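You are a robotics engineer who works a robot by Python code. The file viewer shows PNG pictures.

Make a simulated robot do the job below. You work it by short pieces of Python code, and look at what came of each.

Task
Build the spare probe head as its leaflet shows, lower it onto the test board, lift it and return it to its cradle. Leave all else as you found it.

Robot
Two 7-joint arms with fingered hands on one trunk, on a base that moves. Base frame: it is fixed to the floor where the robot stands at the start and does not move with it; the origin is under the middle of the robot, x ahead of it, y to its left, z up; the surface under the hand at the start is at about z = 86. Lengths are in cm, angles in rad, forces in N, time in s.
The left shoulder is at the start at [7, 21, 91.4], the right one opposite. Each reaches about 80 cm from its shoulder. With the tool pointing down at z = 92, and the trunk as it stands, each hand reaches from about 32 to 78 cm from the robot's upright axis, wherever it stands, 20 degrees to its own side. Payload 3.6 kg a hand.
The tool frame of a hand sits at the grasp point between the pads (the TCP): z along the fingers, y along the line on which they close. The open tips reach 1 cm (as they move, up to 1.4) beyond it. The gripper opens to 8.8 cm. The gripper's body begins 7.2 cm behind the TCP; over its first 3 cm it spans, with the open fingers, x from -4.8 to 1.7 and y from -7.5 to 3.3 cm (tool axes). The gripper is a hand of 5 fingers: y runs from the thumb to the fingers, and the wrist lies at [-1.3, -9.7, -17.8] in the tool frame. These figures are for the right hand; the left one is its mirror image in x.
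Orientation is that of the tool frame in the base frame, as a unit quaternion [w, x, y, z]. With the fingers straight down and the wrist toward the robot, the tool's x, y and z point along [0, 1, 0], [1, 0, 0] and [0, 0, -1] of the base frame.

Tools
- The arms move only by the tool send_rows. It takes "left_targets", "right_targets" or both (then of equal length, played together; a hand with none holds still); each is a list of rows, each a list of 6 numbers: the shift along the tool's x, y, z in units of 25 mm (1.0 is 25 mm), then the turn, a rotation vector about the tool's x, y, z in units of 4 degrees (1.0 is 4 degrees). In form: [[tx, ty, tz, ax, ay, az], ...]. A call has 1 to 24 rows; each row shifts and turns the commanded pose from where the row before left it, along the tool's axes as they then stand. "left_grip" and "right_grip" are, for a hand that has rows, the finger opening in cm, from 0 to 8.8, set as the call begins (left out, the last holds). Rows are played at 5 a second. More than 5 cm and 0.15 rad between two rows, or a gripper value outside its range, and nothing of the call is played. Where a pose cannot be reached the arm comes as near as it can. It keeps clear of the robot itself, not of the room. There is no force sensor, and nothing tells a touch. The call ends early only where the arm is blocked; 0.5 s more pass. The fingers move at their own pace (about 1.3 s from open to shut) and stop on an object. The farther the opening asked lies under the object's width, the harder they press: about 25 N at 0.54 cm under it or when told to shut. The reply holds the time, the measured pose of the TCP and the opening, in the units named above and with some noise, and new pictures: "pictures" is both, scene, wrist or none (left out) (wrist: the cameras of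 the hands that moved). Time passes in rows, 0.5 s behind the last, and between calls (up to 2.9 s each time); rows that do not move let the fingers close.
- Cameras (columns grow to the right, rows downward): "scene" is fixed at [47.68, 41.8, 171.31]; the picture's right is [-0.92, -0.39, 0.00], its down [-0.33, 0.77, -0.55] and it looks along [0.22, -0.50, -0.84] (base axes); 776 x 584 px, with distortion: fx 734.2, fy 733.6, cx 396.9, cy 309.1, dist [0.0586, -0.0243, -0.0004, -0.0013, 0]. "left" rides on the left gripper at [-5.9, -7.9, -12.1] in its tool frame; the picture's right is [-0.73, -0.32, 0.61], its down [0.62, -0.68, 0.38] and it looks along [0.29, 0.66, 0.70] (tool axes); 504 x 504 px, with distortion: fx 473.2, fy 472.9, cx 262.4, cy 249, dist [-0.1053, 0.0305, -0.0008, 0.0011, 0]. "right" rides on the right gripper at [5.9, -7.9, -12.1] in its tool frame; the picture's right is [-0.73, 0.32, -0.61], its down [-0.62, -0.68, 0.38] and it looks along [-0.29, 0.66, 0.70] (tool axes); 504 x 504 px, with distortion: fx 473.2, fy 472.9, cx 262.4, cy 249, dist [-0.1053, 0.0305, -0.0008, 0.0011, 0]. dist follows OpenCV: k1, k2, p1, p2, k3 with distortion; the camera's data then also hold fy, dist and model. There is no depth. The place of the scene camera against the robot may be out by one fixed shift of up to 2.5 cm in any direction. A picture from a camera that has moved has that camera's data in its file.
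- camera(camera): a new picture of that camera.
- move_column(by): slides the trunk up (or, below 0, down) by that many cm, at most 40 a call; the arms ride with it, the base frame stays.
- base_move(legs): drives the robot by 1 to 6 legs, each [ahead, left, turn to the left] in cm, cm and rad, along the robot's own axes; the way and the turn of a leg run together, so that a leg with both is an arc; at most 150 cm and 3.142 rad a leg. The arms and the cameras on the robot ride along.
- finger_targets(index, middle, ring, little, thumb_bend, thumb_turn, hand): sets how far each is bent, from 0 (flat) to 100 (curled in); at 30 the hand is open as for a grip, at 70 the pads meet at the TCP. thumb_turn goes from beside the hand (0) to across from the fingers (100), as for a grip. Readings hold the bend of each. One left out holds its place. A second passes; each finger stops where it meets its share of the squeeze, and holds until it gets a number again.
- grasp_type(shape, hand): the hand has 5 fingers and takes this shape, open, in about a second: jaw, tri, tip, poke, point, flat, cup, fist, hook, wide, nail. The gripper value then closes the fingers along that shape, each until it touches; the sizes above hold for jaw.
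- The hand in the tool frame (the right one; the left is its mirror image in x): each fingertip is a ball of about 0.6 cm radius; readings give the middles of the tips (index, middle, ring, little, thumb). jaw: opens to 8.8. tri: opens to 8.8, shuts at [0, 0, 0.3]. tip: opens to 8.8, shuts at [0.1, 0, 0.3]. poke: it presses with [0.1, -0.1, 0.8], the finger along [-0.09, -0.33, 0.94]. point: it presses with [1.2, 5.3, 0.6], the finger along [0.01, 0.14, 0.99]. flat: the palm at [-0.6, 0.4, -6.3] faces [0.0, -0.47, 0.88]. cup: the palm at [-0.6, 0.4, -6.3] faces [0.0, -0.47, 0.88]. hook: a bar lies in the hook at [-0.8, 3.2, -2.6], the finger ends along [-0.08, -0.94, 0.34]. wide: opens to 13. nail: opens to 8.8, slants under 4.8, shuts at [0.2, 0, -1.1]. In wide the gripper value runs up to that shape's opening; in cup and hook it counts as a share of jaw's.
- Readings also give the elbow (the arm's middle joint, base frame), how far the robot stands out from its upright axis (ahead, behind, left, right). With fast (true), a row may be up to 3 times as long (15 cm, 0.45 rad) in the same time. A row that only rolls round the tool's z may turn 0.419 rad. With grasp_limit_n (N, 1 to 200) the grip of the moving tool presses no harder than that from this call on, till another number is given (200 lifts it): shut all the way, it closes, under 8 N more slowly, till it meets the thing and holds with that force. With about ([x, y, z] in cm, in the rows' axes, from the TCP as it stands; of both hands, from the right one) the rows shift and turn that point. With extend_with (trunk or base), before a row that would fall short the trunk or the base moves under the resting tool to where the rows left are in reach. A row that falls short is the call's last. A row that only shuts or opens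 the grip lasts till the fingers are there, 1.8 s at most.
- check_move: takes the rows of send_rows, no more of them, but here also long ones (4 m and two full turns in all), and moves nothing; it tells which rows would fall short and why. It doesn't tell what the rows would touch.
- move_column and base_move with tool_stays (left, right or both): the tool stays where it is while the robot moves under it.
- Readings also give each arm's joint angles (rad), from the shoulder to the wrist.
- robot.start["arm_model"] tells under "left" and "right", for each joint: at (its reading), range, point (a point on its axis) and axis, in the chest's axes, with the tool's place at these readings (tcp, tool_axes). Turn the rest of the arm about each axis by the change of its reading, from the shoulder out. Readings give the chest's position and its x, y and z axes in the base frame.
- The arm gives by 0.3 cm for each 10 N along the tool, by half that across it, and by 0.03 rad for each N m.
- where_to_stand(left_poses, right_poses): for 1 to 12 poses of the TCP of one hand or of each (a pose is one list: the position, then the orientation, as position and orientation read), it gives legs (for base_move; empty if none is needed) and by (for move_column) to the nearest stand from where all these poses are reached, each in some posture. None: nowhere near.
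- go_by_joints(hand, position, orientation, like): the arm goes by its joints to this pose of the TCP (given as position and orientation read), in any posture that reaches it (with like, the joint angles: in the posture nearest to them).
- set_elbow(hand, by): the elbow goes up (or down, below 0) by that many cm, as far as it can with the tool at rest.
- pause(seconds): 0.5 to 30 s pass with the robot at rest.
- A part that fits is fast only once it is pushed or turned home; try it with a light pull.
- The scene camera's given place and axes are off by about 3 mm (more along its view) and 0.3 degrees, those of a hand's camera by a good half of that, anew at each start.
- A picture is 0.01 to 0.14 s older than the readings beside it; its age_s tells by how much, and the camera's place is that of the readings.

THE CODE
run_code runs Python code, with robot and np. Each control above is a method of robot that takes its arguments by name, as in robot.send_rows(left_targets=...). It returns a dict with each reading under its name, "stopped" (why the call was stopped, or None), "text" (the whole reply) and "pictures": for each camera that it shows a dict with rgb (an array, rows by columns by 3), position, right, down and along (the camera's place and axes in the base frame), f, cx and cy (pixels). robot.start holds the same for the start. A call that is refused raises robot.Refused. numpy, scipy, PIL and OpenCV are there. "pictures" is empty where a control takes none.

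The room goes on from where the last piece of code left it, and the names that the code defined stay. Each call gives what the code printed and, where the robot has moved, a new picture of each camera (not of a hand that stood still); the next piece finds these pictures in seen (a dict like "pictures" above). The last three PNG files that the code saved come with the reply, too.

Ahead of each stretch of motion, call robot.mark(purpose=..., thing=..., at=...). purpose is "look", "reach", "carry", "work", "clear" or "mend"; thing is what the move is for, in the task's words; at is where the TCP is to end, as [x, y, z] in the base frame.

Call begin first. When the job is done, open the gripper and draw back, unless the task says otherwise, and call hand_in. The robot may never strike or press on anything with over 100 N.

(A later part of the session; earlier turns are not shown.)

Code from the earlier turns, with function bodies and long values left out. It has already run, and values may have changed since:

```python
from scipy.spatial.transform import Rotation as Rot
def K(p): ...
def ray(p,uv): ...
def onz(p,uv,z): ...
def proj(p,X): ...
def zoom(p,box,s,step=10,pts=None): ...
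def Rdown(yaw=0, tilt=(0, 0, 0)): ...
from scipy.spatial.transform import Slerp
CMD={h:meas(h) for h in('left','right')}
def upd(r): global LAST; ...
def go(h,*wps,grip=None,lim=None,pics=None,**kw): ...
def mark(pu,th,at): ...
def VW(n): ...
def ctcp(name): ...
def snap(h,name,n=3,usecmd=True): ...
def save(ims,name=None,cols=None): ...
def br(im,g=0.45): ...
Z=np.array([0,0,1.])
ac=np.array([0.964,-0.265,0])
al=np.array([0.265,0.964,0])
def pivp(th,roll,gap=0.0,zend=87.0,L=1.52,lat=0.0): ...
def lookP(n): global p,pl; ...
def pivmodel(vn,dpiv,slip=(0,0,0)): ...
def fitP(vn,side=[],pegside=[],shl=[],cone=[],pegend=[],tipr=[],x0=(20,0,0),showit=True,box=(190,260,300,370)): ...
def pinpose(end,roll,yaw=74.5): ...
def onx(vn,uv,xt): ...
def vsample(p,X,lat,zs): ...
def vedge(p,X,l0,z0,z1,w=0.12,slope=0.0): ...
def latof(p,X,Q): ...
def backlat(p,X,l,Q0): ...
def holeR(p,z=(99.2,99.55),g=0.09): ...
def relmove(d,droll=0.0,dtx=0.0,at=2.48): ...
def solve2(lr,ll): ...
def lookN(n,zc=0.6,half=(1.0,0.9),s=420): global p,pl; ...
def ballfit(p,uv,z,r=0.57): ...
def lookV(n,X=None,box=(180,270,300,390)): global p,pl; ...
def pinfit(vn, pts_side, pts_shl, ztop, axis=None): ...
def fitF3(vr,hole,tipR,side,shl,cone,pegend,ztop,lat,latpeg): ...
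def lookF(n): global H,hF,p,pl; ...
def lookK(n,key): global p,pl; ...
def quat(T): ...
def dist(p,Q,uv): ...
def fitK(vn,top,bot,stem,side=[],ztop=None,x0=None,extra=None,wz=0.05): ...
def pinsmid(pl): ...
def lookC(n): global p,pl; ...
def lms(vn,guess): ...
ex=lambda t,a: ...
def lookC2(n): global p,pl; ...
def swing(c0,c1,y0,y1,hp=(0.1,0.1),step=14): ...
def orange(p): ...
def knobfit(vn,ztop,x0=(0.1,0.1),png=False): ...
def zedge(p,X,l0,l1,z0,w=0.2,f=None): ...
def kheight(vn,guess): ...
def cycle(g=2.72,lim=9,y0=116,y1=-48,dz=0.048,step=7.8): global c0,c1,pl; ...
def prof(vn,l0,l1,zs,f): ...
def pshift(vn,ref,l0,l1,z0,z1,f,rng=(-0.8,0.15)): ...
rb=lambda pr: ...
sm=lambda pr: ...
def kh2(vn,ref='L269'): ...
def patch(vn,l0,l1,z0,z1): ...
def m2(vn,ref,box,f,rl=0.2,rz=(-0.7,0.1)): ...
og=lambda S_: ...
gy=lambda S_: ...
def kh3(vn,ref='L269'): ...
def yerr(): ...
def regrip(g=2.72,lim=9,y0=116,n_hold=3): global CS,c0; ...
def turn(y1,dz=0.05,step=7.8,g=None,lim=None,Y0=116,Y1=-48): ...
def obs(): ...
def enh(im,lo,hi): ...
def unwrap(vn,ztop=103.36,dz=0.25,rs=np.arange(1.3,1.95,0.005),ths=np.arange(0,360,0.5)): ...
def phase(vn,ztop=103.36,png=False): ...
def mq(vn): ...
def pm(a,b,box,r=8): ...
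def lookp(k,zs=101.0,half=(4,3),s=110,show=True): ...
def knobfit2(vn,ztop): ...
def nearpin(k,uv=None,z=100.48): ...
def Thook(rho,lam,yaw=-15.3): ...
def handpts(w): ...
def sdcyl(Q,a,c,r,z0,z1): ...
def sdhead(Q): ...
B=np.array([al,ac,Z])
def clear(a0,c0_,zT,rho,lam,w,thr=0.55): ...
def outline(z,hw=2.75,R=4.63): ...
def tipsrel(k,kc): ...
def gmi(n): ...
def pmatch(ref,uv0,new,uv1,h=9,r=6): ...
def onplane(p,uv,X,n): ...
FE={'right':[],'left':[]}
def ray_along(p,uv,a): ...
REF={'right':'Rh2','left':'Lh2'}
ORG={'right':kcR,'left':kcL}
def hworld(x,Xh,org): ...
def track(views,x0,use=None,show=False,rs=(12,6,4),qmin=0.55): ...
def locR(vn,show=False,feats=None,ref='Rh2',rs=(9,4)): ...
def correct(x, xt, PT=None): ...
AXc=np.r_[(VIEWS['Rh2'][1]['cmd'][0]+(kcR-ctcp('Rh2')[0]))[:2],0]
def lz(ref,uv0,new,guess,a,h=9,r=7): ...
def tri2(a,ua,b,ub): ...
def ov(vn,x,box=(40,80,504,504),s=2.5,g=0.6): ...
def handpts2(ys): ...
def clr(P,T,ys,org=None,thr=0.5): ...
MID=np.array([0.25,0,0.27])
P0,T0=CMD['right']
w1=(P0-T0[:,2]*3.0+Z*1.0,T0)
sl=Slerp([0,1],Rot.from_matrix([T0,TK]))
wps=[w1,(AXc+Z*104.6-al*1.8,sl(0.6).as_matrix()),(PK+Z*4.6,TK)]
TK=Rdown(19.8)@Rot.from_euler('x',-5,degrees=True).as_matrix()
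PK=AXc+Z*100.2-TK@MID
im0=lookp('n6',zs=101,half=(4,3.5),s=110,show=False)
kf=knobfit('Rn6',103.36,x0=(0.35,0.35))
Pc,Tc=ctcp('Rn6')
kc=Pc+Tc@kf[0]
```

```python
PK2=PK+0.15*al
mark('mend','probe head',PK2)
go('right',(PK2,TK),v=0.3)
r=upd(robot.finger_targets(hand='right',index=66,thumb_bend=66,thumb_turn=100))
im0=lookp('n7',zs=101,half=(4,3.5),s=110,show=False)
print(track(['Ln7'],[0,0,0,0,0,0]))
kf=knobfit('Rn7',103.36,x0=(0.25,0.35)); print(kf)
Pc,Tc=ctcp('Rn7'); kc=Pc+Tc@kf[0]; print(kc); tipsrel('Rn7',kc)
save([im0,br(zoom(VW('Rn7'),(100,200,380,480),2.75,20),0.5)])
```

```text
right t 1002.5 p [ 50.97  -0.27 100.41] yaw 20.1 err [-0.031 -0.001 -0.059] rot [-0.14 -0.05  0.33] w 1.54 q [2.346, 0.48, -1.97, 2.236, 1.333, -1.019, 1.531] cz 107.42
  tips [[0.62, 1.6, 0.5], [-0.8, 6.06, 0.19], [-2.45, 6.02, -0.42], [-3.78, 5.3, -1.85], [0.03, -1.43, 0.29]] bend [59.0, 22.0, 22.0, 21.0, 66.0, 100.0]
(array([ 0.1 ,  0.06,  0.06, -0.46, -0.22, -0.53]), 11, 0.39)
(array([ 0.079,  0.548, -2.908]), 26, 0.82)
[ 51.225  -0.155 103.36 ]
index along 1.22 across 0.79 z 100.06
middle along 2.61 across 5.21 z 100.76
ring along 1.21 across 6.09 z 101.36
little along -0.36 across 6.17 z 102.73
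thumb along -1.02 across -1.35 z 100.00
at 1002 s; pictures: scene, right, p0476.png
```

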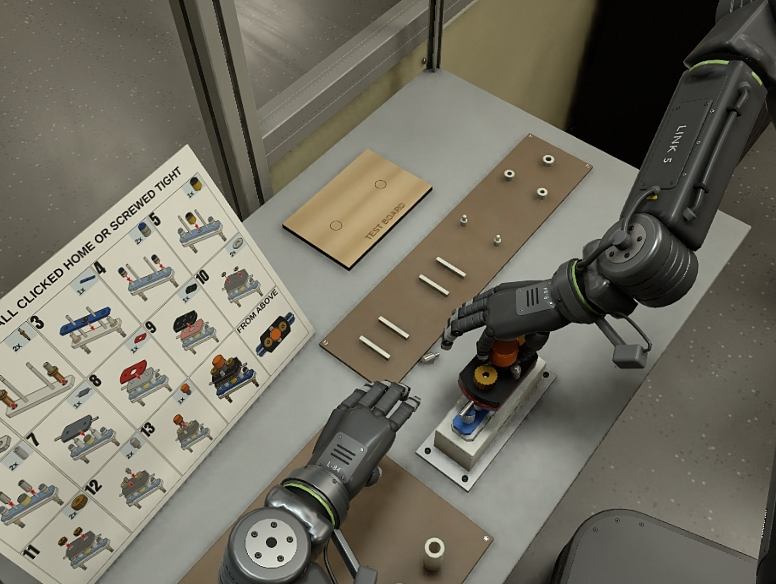

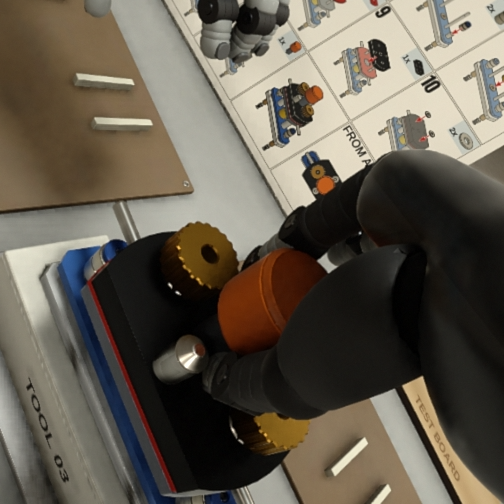

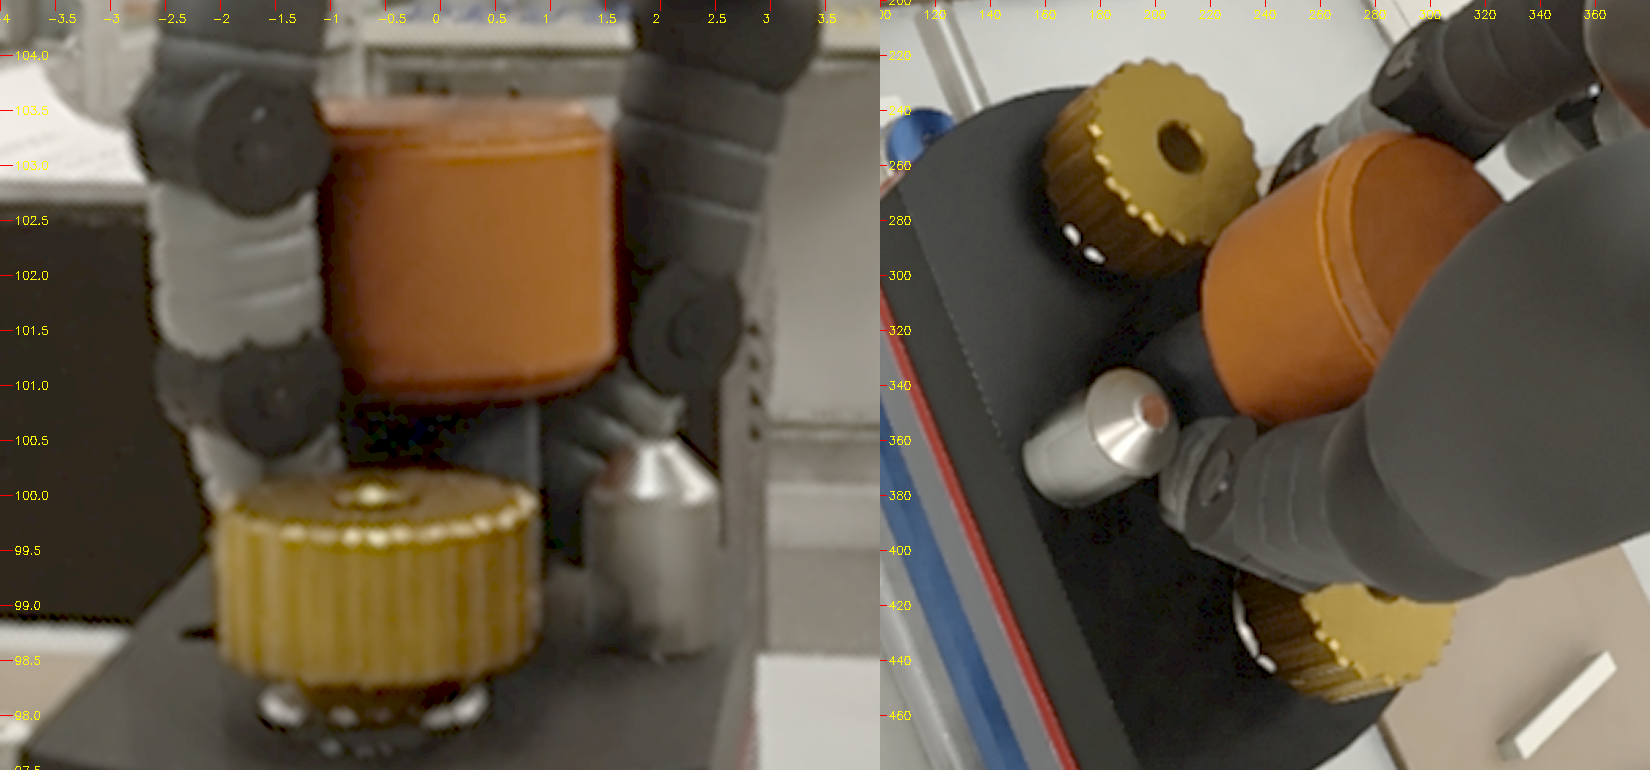

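```python
mark('mend','probe head',PK2+Z*1.5)
go('right',(PK2+Z*1.5,TK),v=0.3)
im0=lookp('n8',zs=101,half=(4,3.5),s=110,show=False)
print(track(['Ln8'],[0,0,1.0,0,0,0],rs=(20,12,6,4),show=True))
save([im0,br(zoom(VW('Rn8'),(100,200,380,480),2.75,20),0.5)])
save([br(zoom(VW('Ln8'),(260,40,504,400),3,20),0.6)])
```

```text
right t 1004.3 p [ 51.06  -0.21 101.8 ] yaw 20.1 err [ 0.059  0.059 -0.169] rot [0.15 0.17 0.35] w 1.59 q [2.368, 0.492, -1.943, 2.217, 1.393, -1.03, 1.485] cz 107.43
  tips [[0.62, 1.6, 0.5], [-0.8, 6.06, 0.19], [-2.45, 6.02, -0.42], [-3.78, 5.3, -1.85], [0.03, -1.43, 0.29]] bend [59.0, 22.0, 22.0, 21.0, 65.0, 100.0]
[('l0', 0.8, 0.4), ('l1', 0.78, 0.7), ('l3', 0.92, 0.3), ('l4', 0.87, 1.0), ('l5', 0.66, 0.2), ('l6', 0.76, 1.2), ('l8', 0.55, 1.3), ('l10', 0.78, 1.1), ('l11', 0.79, 0.7), ('l14', 0.79, 0.6)]
(array([ 0.28, -0.06,  1.5 , -0.92,  0.49, -0.1 ]), 10, 0.69)
at 1004 s; pictures: scene, right, p0477.png, p0478.png
```

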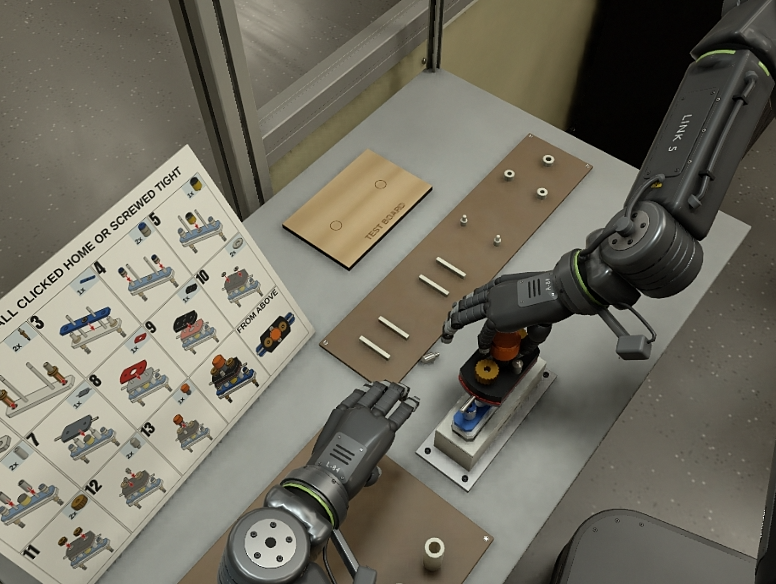

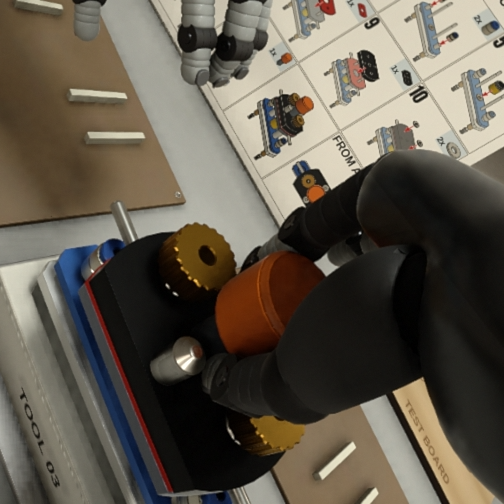

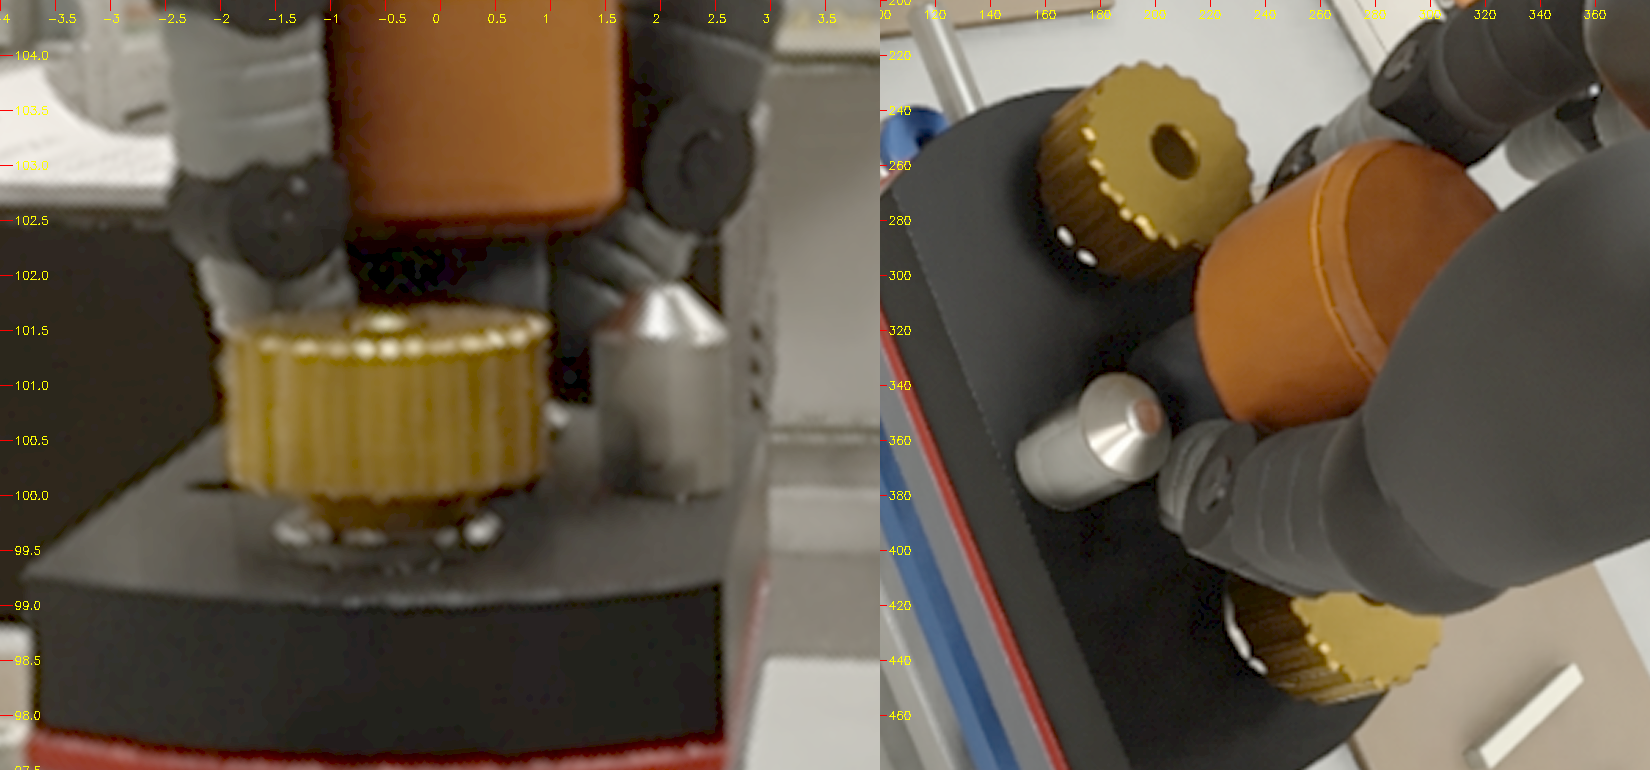

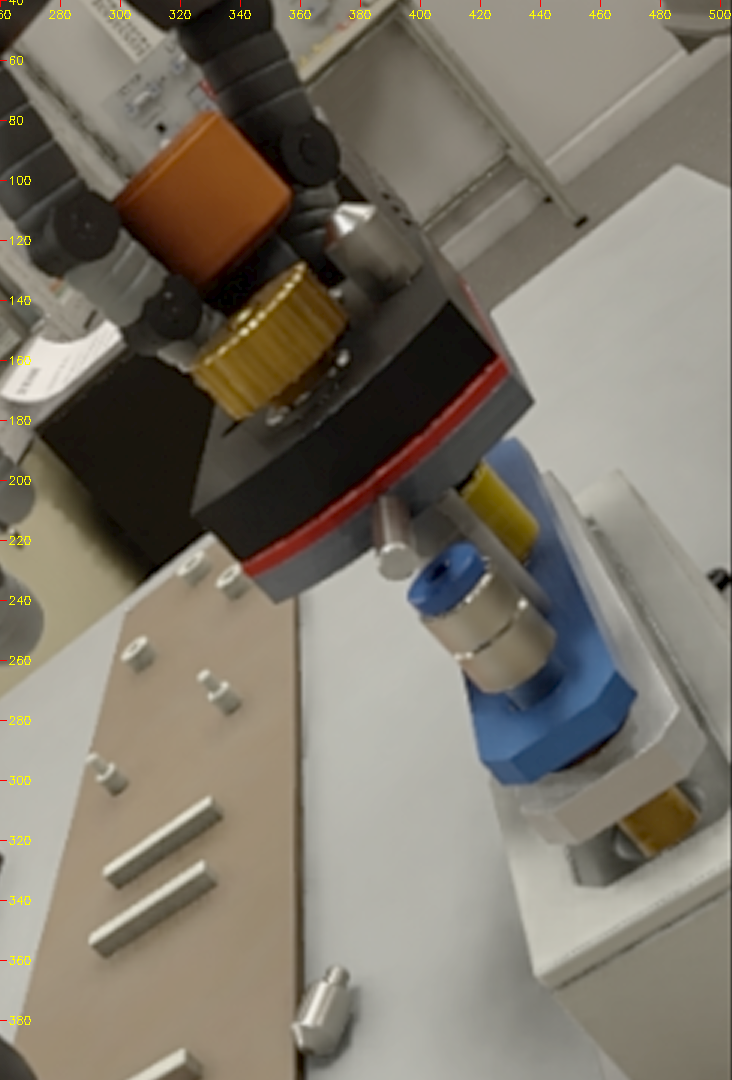

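```python
im0=lookp('n9',zs=101,half=(4,3.5),s=110,show=False)
print(track(['Ln9'],[0.28,0,1.5,-0.9,0.5,0]))
save([br(zoom(VW('Rn6'),(0,190,260,504),4,20),0.7),br(zoom(VW('Rn9'),(0,190,220,504),4,20),0.7)])
print([(i,np.round(f[0]),np.round(f[1],2)) for i,f in enumerate(FE['left'])])
```

```text
right t 1004.3 p [ 51.06  -0.21 101.8 ] yaw 20.1 err [ 0.059  0.059 -0.169] rot [0.15 0.17 0.35] w 1.59 q [2.368, 0.492, -1.943, 2.217, 1.393, -1.03, 1.485] cz 107.43
  tips [[0.62, 1.6, 0.5], [-0.8, 6.06, 0.19], [-2.45, 6.02, -0.42], [-3.78, 5.3, -1.85], [0.03, -1.43, 0.29]] bend [59.0, 22.0, 22.0, 21.0, 65.0, 100.0]
(array([ 0.27, -0.06,  1.5 , -0.91,  0.49, -0.1 ]), 10, 0.69)
[(0, array([413., 250.]), array([ 6.95,  0.02, 96.78])), (1, array([424, 250]), array([ 5.2 , -0.07, 95.69])), (2, array([368., 258.]), array([ 3.75,  2.69, 96.5 ])), (3, array([454, 197]), array([ 3.75, -2.66, 96.46])), (4, array([487, 293]), array([ 6.  , -1.17, 92.28])), (5, array([437, 314]), array([ 6.3 ,  1.3 , 92.95])), (6, array([393, 131]), array([ -0.  ,  -2.22, 100.29])), (7, array([336, 177]), array([ -0.  ,   1.88, 100.34])), (8, array([360, 165]), array([  2.8 ,  -0.04, 100.54])), (9, array([359, 249]), array([ 3.75,  2.74, 97.23])), (10, array([446, 183]), array([ 3.75, -2.79, 97.29])), (11, array([438, 278]), array([ 5.9 ,  0.18, 94.36])), (12, array([347,  97]), array([  0.  ,  -1.53, 103.39])), (13, array([332, 162]), array([  0.6 ,   1.36, 101.27])), (14, array([374, 124]), array([  0.  ,  -1.69, 101.28]))]
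at 1004 s; pictures: p0479.png
```

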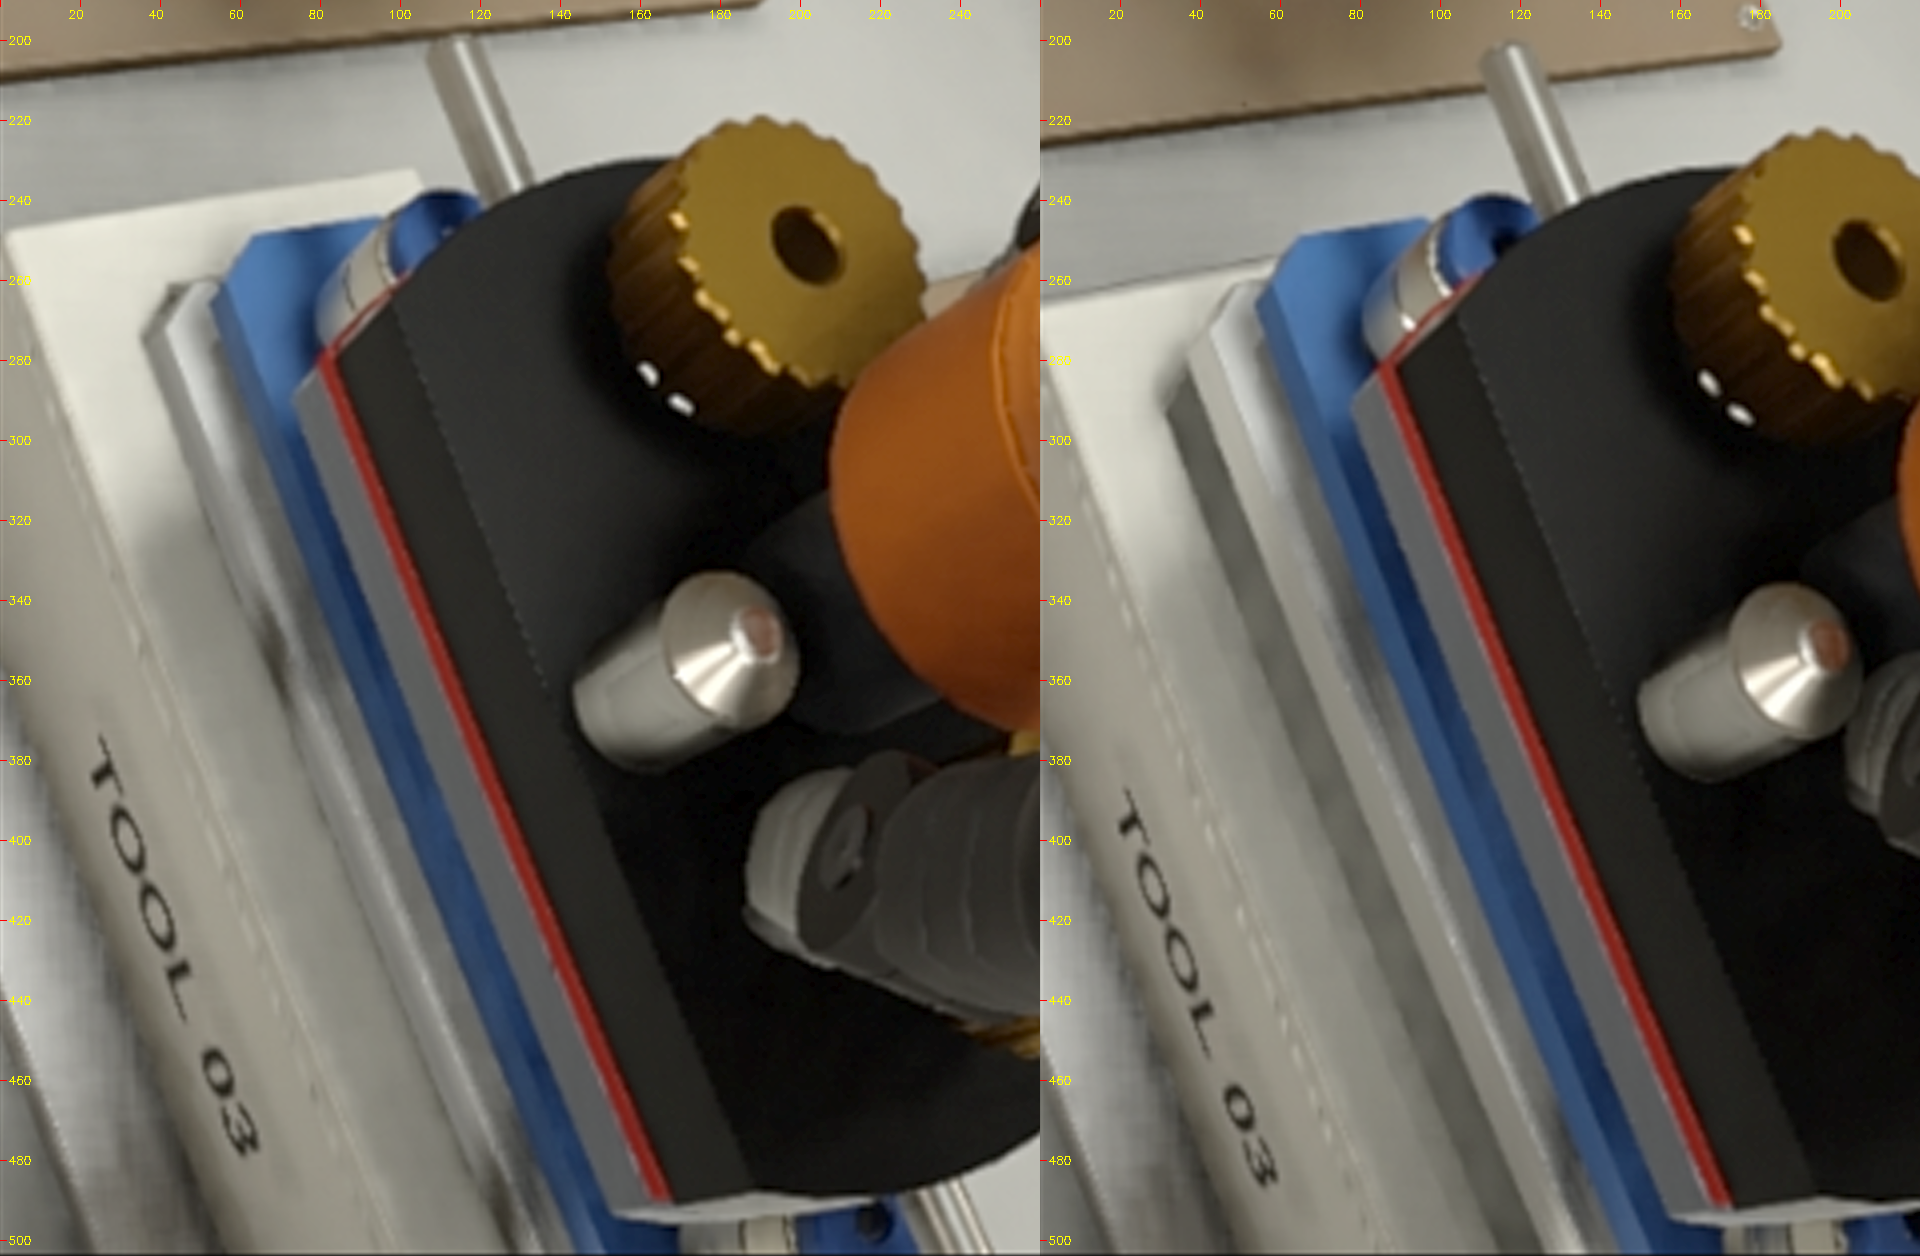

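```python
FE_old={k:list(v) for k,v in FE.items()}; REF_old=dict(REF); print(REF, [f[2] for f in FE['left']])
x6=track(['Ln6'],[0,0,0,0,0,0])[0]; print('n6 vs old',x6)
def tohead(X,org): return (X-org)@B.T
newL=[]
for i,(uv,Xh,hh) in enumerate(FE_old['left']):
    if i in (7,13,14): continue
    u0=proj(VW('Ln6'),hworld(x6,Xh,ORG['left'])[0]); u1,q=pmatch(REF_old['left'],uv,'Ln6',u0,hh,4)
    u=u1 if q>0.7 else u0
    d=ray(VW('Ln6'),u); o=VW('Ln6')['position']; X0=hworld(np.zeros(6),Xh,ORG['left'])[0]; X=o+d*((X0-o)@d)/(d@d)
    newL.append((u,tohead(X,ORG['left']),hh))
newR=[]
for uv,z,hh in [((202,251),100.44,13),((189,348),100.55,9),((81,280),97.25,7),((75,291),96.4,6),((165,489),97.25,7),((64,251),92.95,6),((127,238),97.0,8),((147,368),98.7,9),((112,246),95.7,8),((154,492),96.4,6)]:
    X=onz(VW('Rn6'),np.array(uv,float),z); newR.append((np.array(uv,float),tohead(X,ORG['right']),hh))
print([np.round(f[1],2) for f in newR])
FE={'left':newL,'right':newR}; REF={'left':'Ln6','right':'Rn6'}
def basept(x,z=91.0):
    return [((hworld(np.array(x),np.array([a,0,z]),AXc)[0]-AXc)@B.T-[a,0,z]).round(2).tolist() for a in (6,-6)]
for k in ('n5','n7','n8','n9'):
    x0=[0.2,0,1.5,0,0,0] if k in('n8','n9') else [0]*6
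    a=track(['L'+k],x0); b=track(['R'+k],x0); c=track(['L'+k,'R'+k],x0,show=(k=='n9'))
    print(k,a,b,c,basept(c[0]))
```

```text
{'right': 'Rh2', 'left': 'Lh2'} [8, 10, 9, 9, 8, 8, 8, 8, 8, 8, 8, 9, 9, 9, 9]
n6 vs old [ 0.03 -0.03  0.03  0.52 -0.24 -0.4 ]
[array([  3.05,   0.13, 100.44]), array([  0.2 ,  -2.09, 100.55]), array([ 4.01, -2.65, 97.25]), array([ 3.93, -2.57, 96.4 ]), array([-3.43, -2.8 , 97.25]), array([ 6.88, -0.57, 92.95]), array([ 5.36, -0.02, 97.  ]), array([ 0.26, -2.5 , 98.7 ]), array([ 5.64,  0.06, 95.7 ]), array([-3.48, -2.75, 96.4 ])]
n5 (array([ 0.  , -0.01, -0.  , -0.03,  0.06, -0.08]), 12, 0.05) (array([-0.01,  0.  , -0.01, -0.02,  0.03, -0.01]), 10, 0.05) (array([-0.01,  0.  , -0.  , -0.01,  0.01, -0.01]), 22, 0.06) [[-0.01, 0.0, 0.0], [-0.01, -0.0, -0.0]]
n7 (array([ 0.05,  0.09,  0.01, -0.93,  0.21, -0.2 ]), 12, 0.19) (array([-0.01,  0.08,  0.04, -0.69,  0.04, -0.03]), 10, 0.31) (array([-0.  ,  0.1 , -0.  , -0.82,  0.08, -0.09]), 22, 0.26) [[0.0, 0.03, 0.01], [0.01, 0.01, -0.01]]
n8 (array([ 0.16,  0.  ,  1.42, -1.14,  0.99,  0.49]), 12, 0.49) (array([ 0.16,  0.06,  1.35, -1.28,  0.9 ,  0.27]), 10, 0.39) (array([ 0.15,  0.01,  1.43, -1.2 ,  0.88,  0.34]), 22, 0.62) [[0.23, -0.14, 1.52], [0.24, -0.07, 1.34]]
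[('l0', 0.79, 0.4), ('l1', 0.74, 0.6), ('l2', 0.6, 1.0), ('l3', 0.97, 0.4), ('l4', 0.9, 0.4), ('l5', 0.71, 0.5), ('l6', 0.84, 0.5), ('l7', 0.59, 0.7), ('l8', 0.59, 0.1), ('l9', 0.95, 1.0), ('l10', 0.84, 0.8), ('l11', 0.56, 2.3), ('r0', 0.98, 0.6), ('r1', 0.87, 0.4), ('r2', 0.64, 0.5), ('r3', 0.94, 0.7), ('r4', 0.93, 1.1), ('r5', 0.96, 0.2), ('r6', 0.94, 1.6), ('r7', 0.98, 1.2), ('r8', 0.82, 1.9), ('r9', 0.92, 1.0)]
n9 (array([ 0.16,  0.  ,  1.42, -1.14,  0.99,  0.49]), 12, 0.49) (array([ 0.16,  0.07,  1.35, -1.26,  0.89,  0.26]), 10, 0.4) (array([ 0.15,  0.01,  1.43, -1.18,  0.86,  0.35]), 22, 0.65) [[0.23, -0.14, 1.52], [0.23, -0.07, 1.34]]
at 1004 s; pictures: none, as the robot has not moved
```

```python
PK3=PK2-0.16*al+0.12*ac
mark('mend','probe head',PK3)
go('right',(PK3+Z*0.8,TK),v=0.3)
def both(k,x0,show=False):
    im=lookp(k,zs=101,half=(4,3.5),s=110,show=False)
    c=track(['L'+k,'R'+k],x0); print(track(['L'+k],c[0]),track(['R'+k],c[0])); print(c,basept(c[0]))
    if show: save([im,br(zoom(VW('R'+k),(0,190,300,504),2.45,20),0.6)])
    return c[0]
x=both('n10',[0,0,0.7,-1,0.8,0])
```

```text
right t 1005.3 p [ 51.26  -0.49 101.04] yaw 20.1 err [ 0.186 -0.034 -0.229] rot [0.25 0.1  0.35] w 1.59 q [2.365, 0.492, -1.965, 2.227, 1.368, -1.014, 1.501] cz 107.47
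  tips [[0.62, 1.6, 0.5], [-0.8, 6.06, 0.19], [-2.45, 6.02, -0.42], [-3.78, 5.3, -1.85], [0.03, -1.43, 0.29]] bend [59.0, 22.0, 22.0, 21.0, 65.0, 100.0]
(array([-0.05,  0.16,  0.72, -1.3 ,  0.88,  0.25]), 10, 0.35) (array([-0.09,  0.27,  0.61, -1.38,  0.89,  0.25]), 10, 0.38)
(array([-0.11,  0.19,  0.72, -1.33,  0.72,  0.3 ]), 20, 0.78) [[-0.05, 0.03, 0.8], [-0.04, 0.09, 0.65]]
at 1005 s; pictures: scene, right
```

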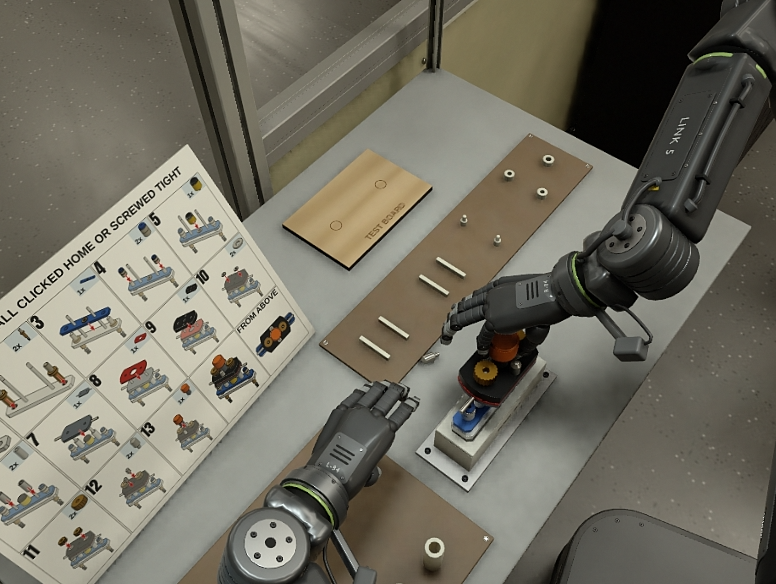

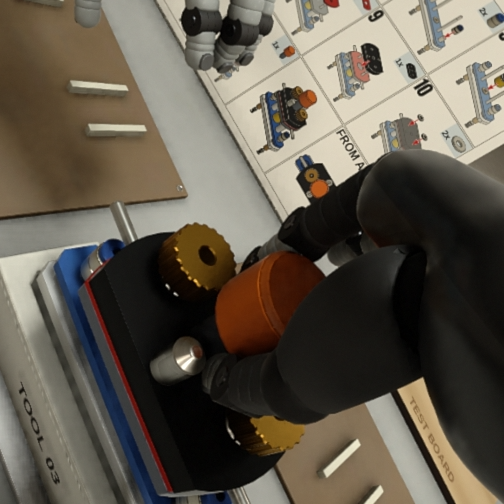

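```python
PK4=PK3-0.04*ac+0.03*al
mark('mend','probe head',PK4)
go('right',(PK4,TK),v=0.3)
x=both('n11',[0,0,0.1,-1,0.5,0],show=True)
snap('scene','Sn11',10)
save([zoom(VW('Sn11'),(405,335,455,380),14,5),br(zoom(VW('Ln6'),(340,350,400,410),12,5),0.8)])
```

```text
right t 1006.2 p [ 51.14  -0.6  100.62] yaw 20.0 err [ 0.097 -0.184  0.151] rot [0.25 0.1  0.19] w 1.58 q [2.351, 0.49, -1.972, 2.232, 1.342, -1.011, 1.52] cz 107.52
  tips [[0.46, 1.58, 0.47], [-0.8, 6.06, 0.19], [-2.45, 6.02, -0.42], [-3.78, 5.3, -1.85], [0.03, -1.43, 0.29]] bend [59.0, 22.0, 22.0, 21.0, 65.0, 100.0]
(array([ 0.01,  0.21,  0.22, -1.76,  1.67, -0.03]), 12, 0.69) (array([-0.08,  0.14,  0.16, -1.49,  1.52, -0.09]), 10, 0.2)
(array([-0.09,  0.16,  0.15, -1.34,  1.57, -0.31]), 21, 0.88) [[0.05, 0.07, 0.32], [0.06, -0.0, -0.01]]
at 1006 s; pictures: scene, right, p0480.png, p0481.png
```

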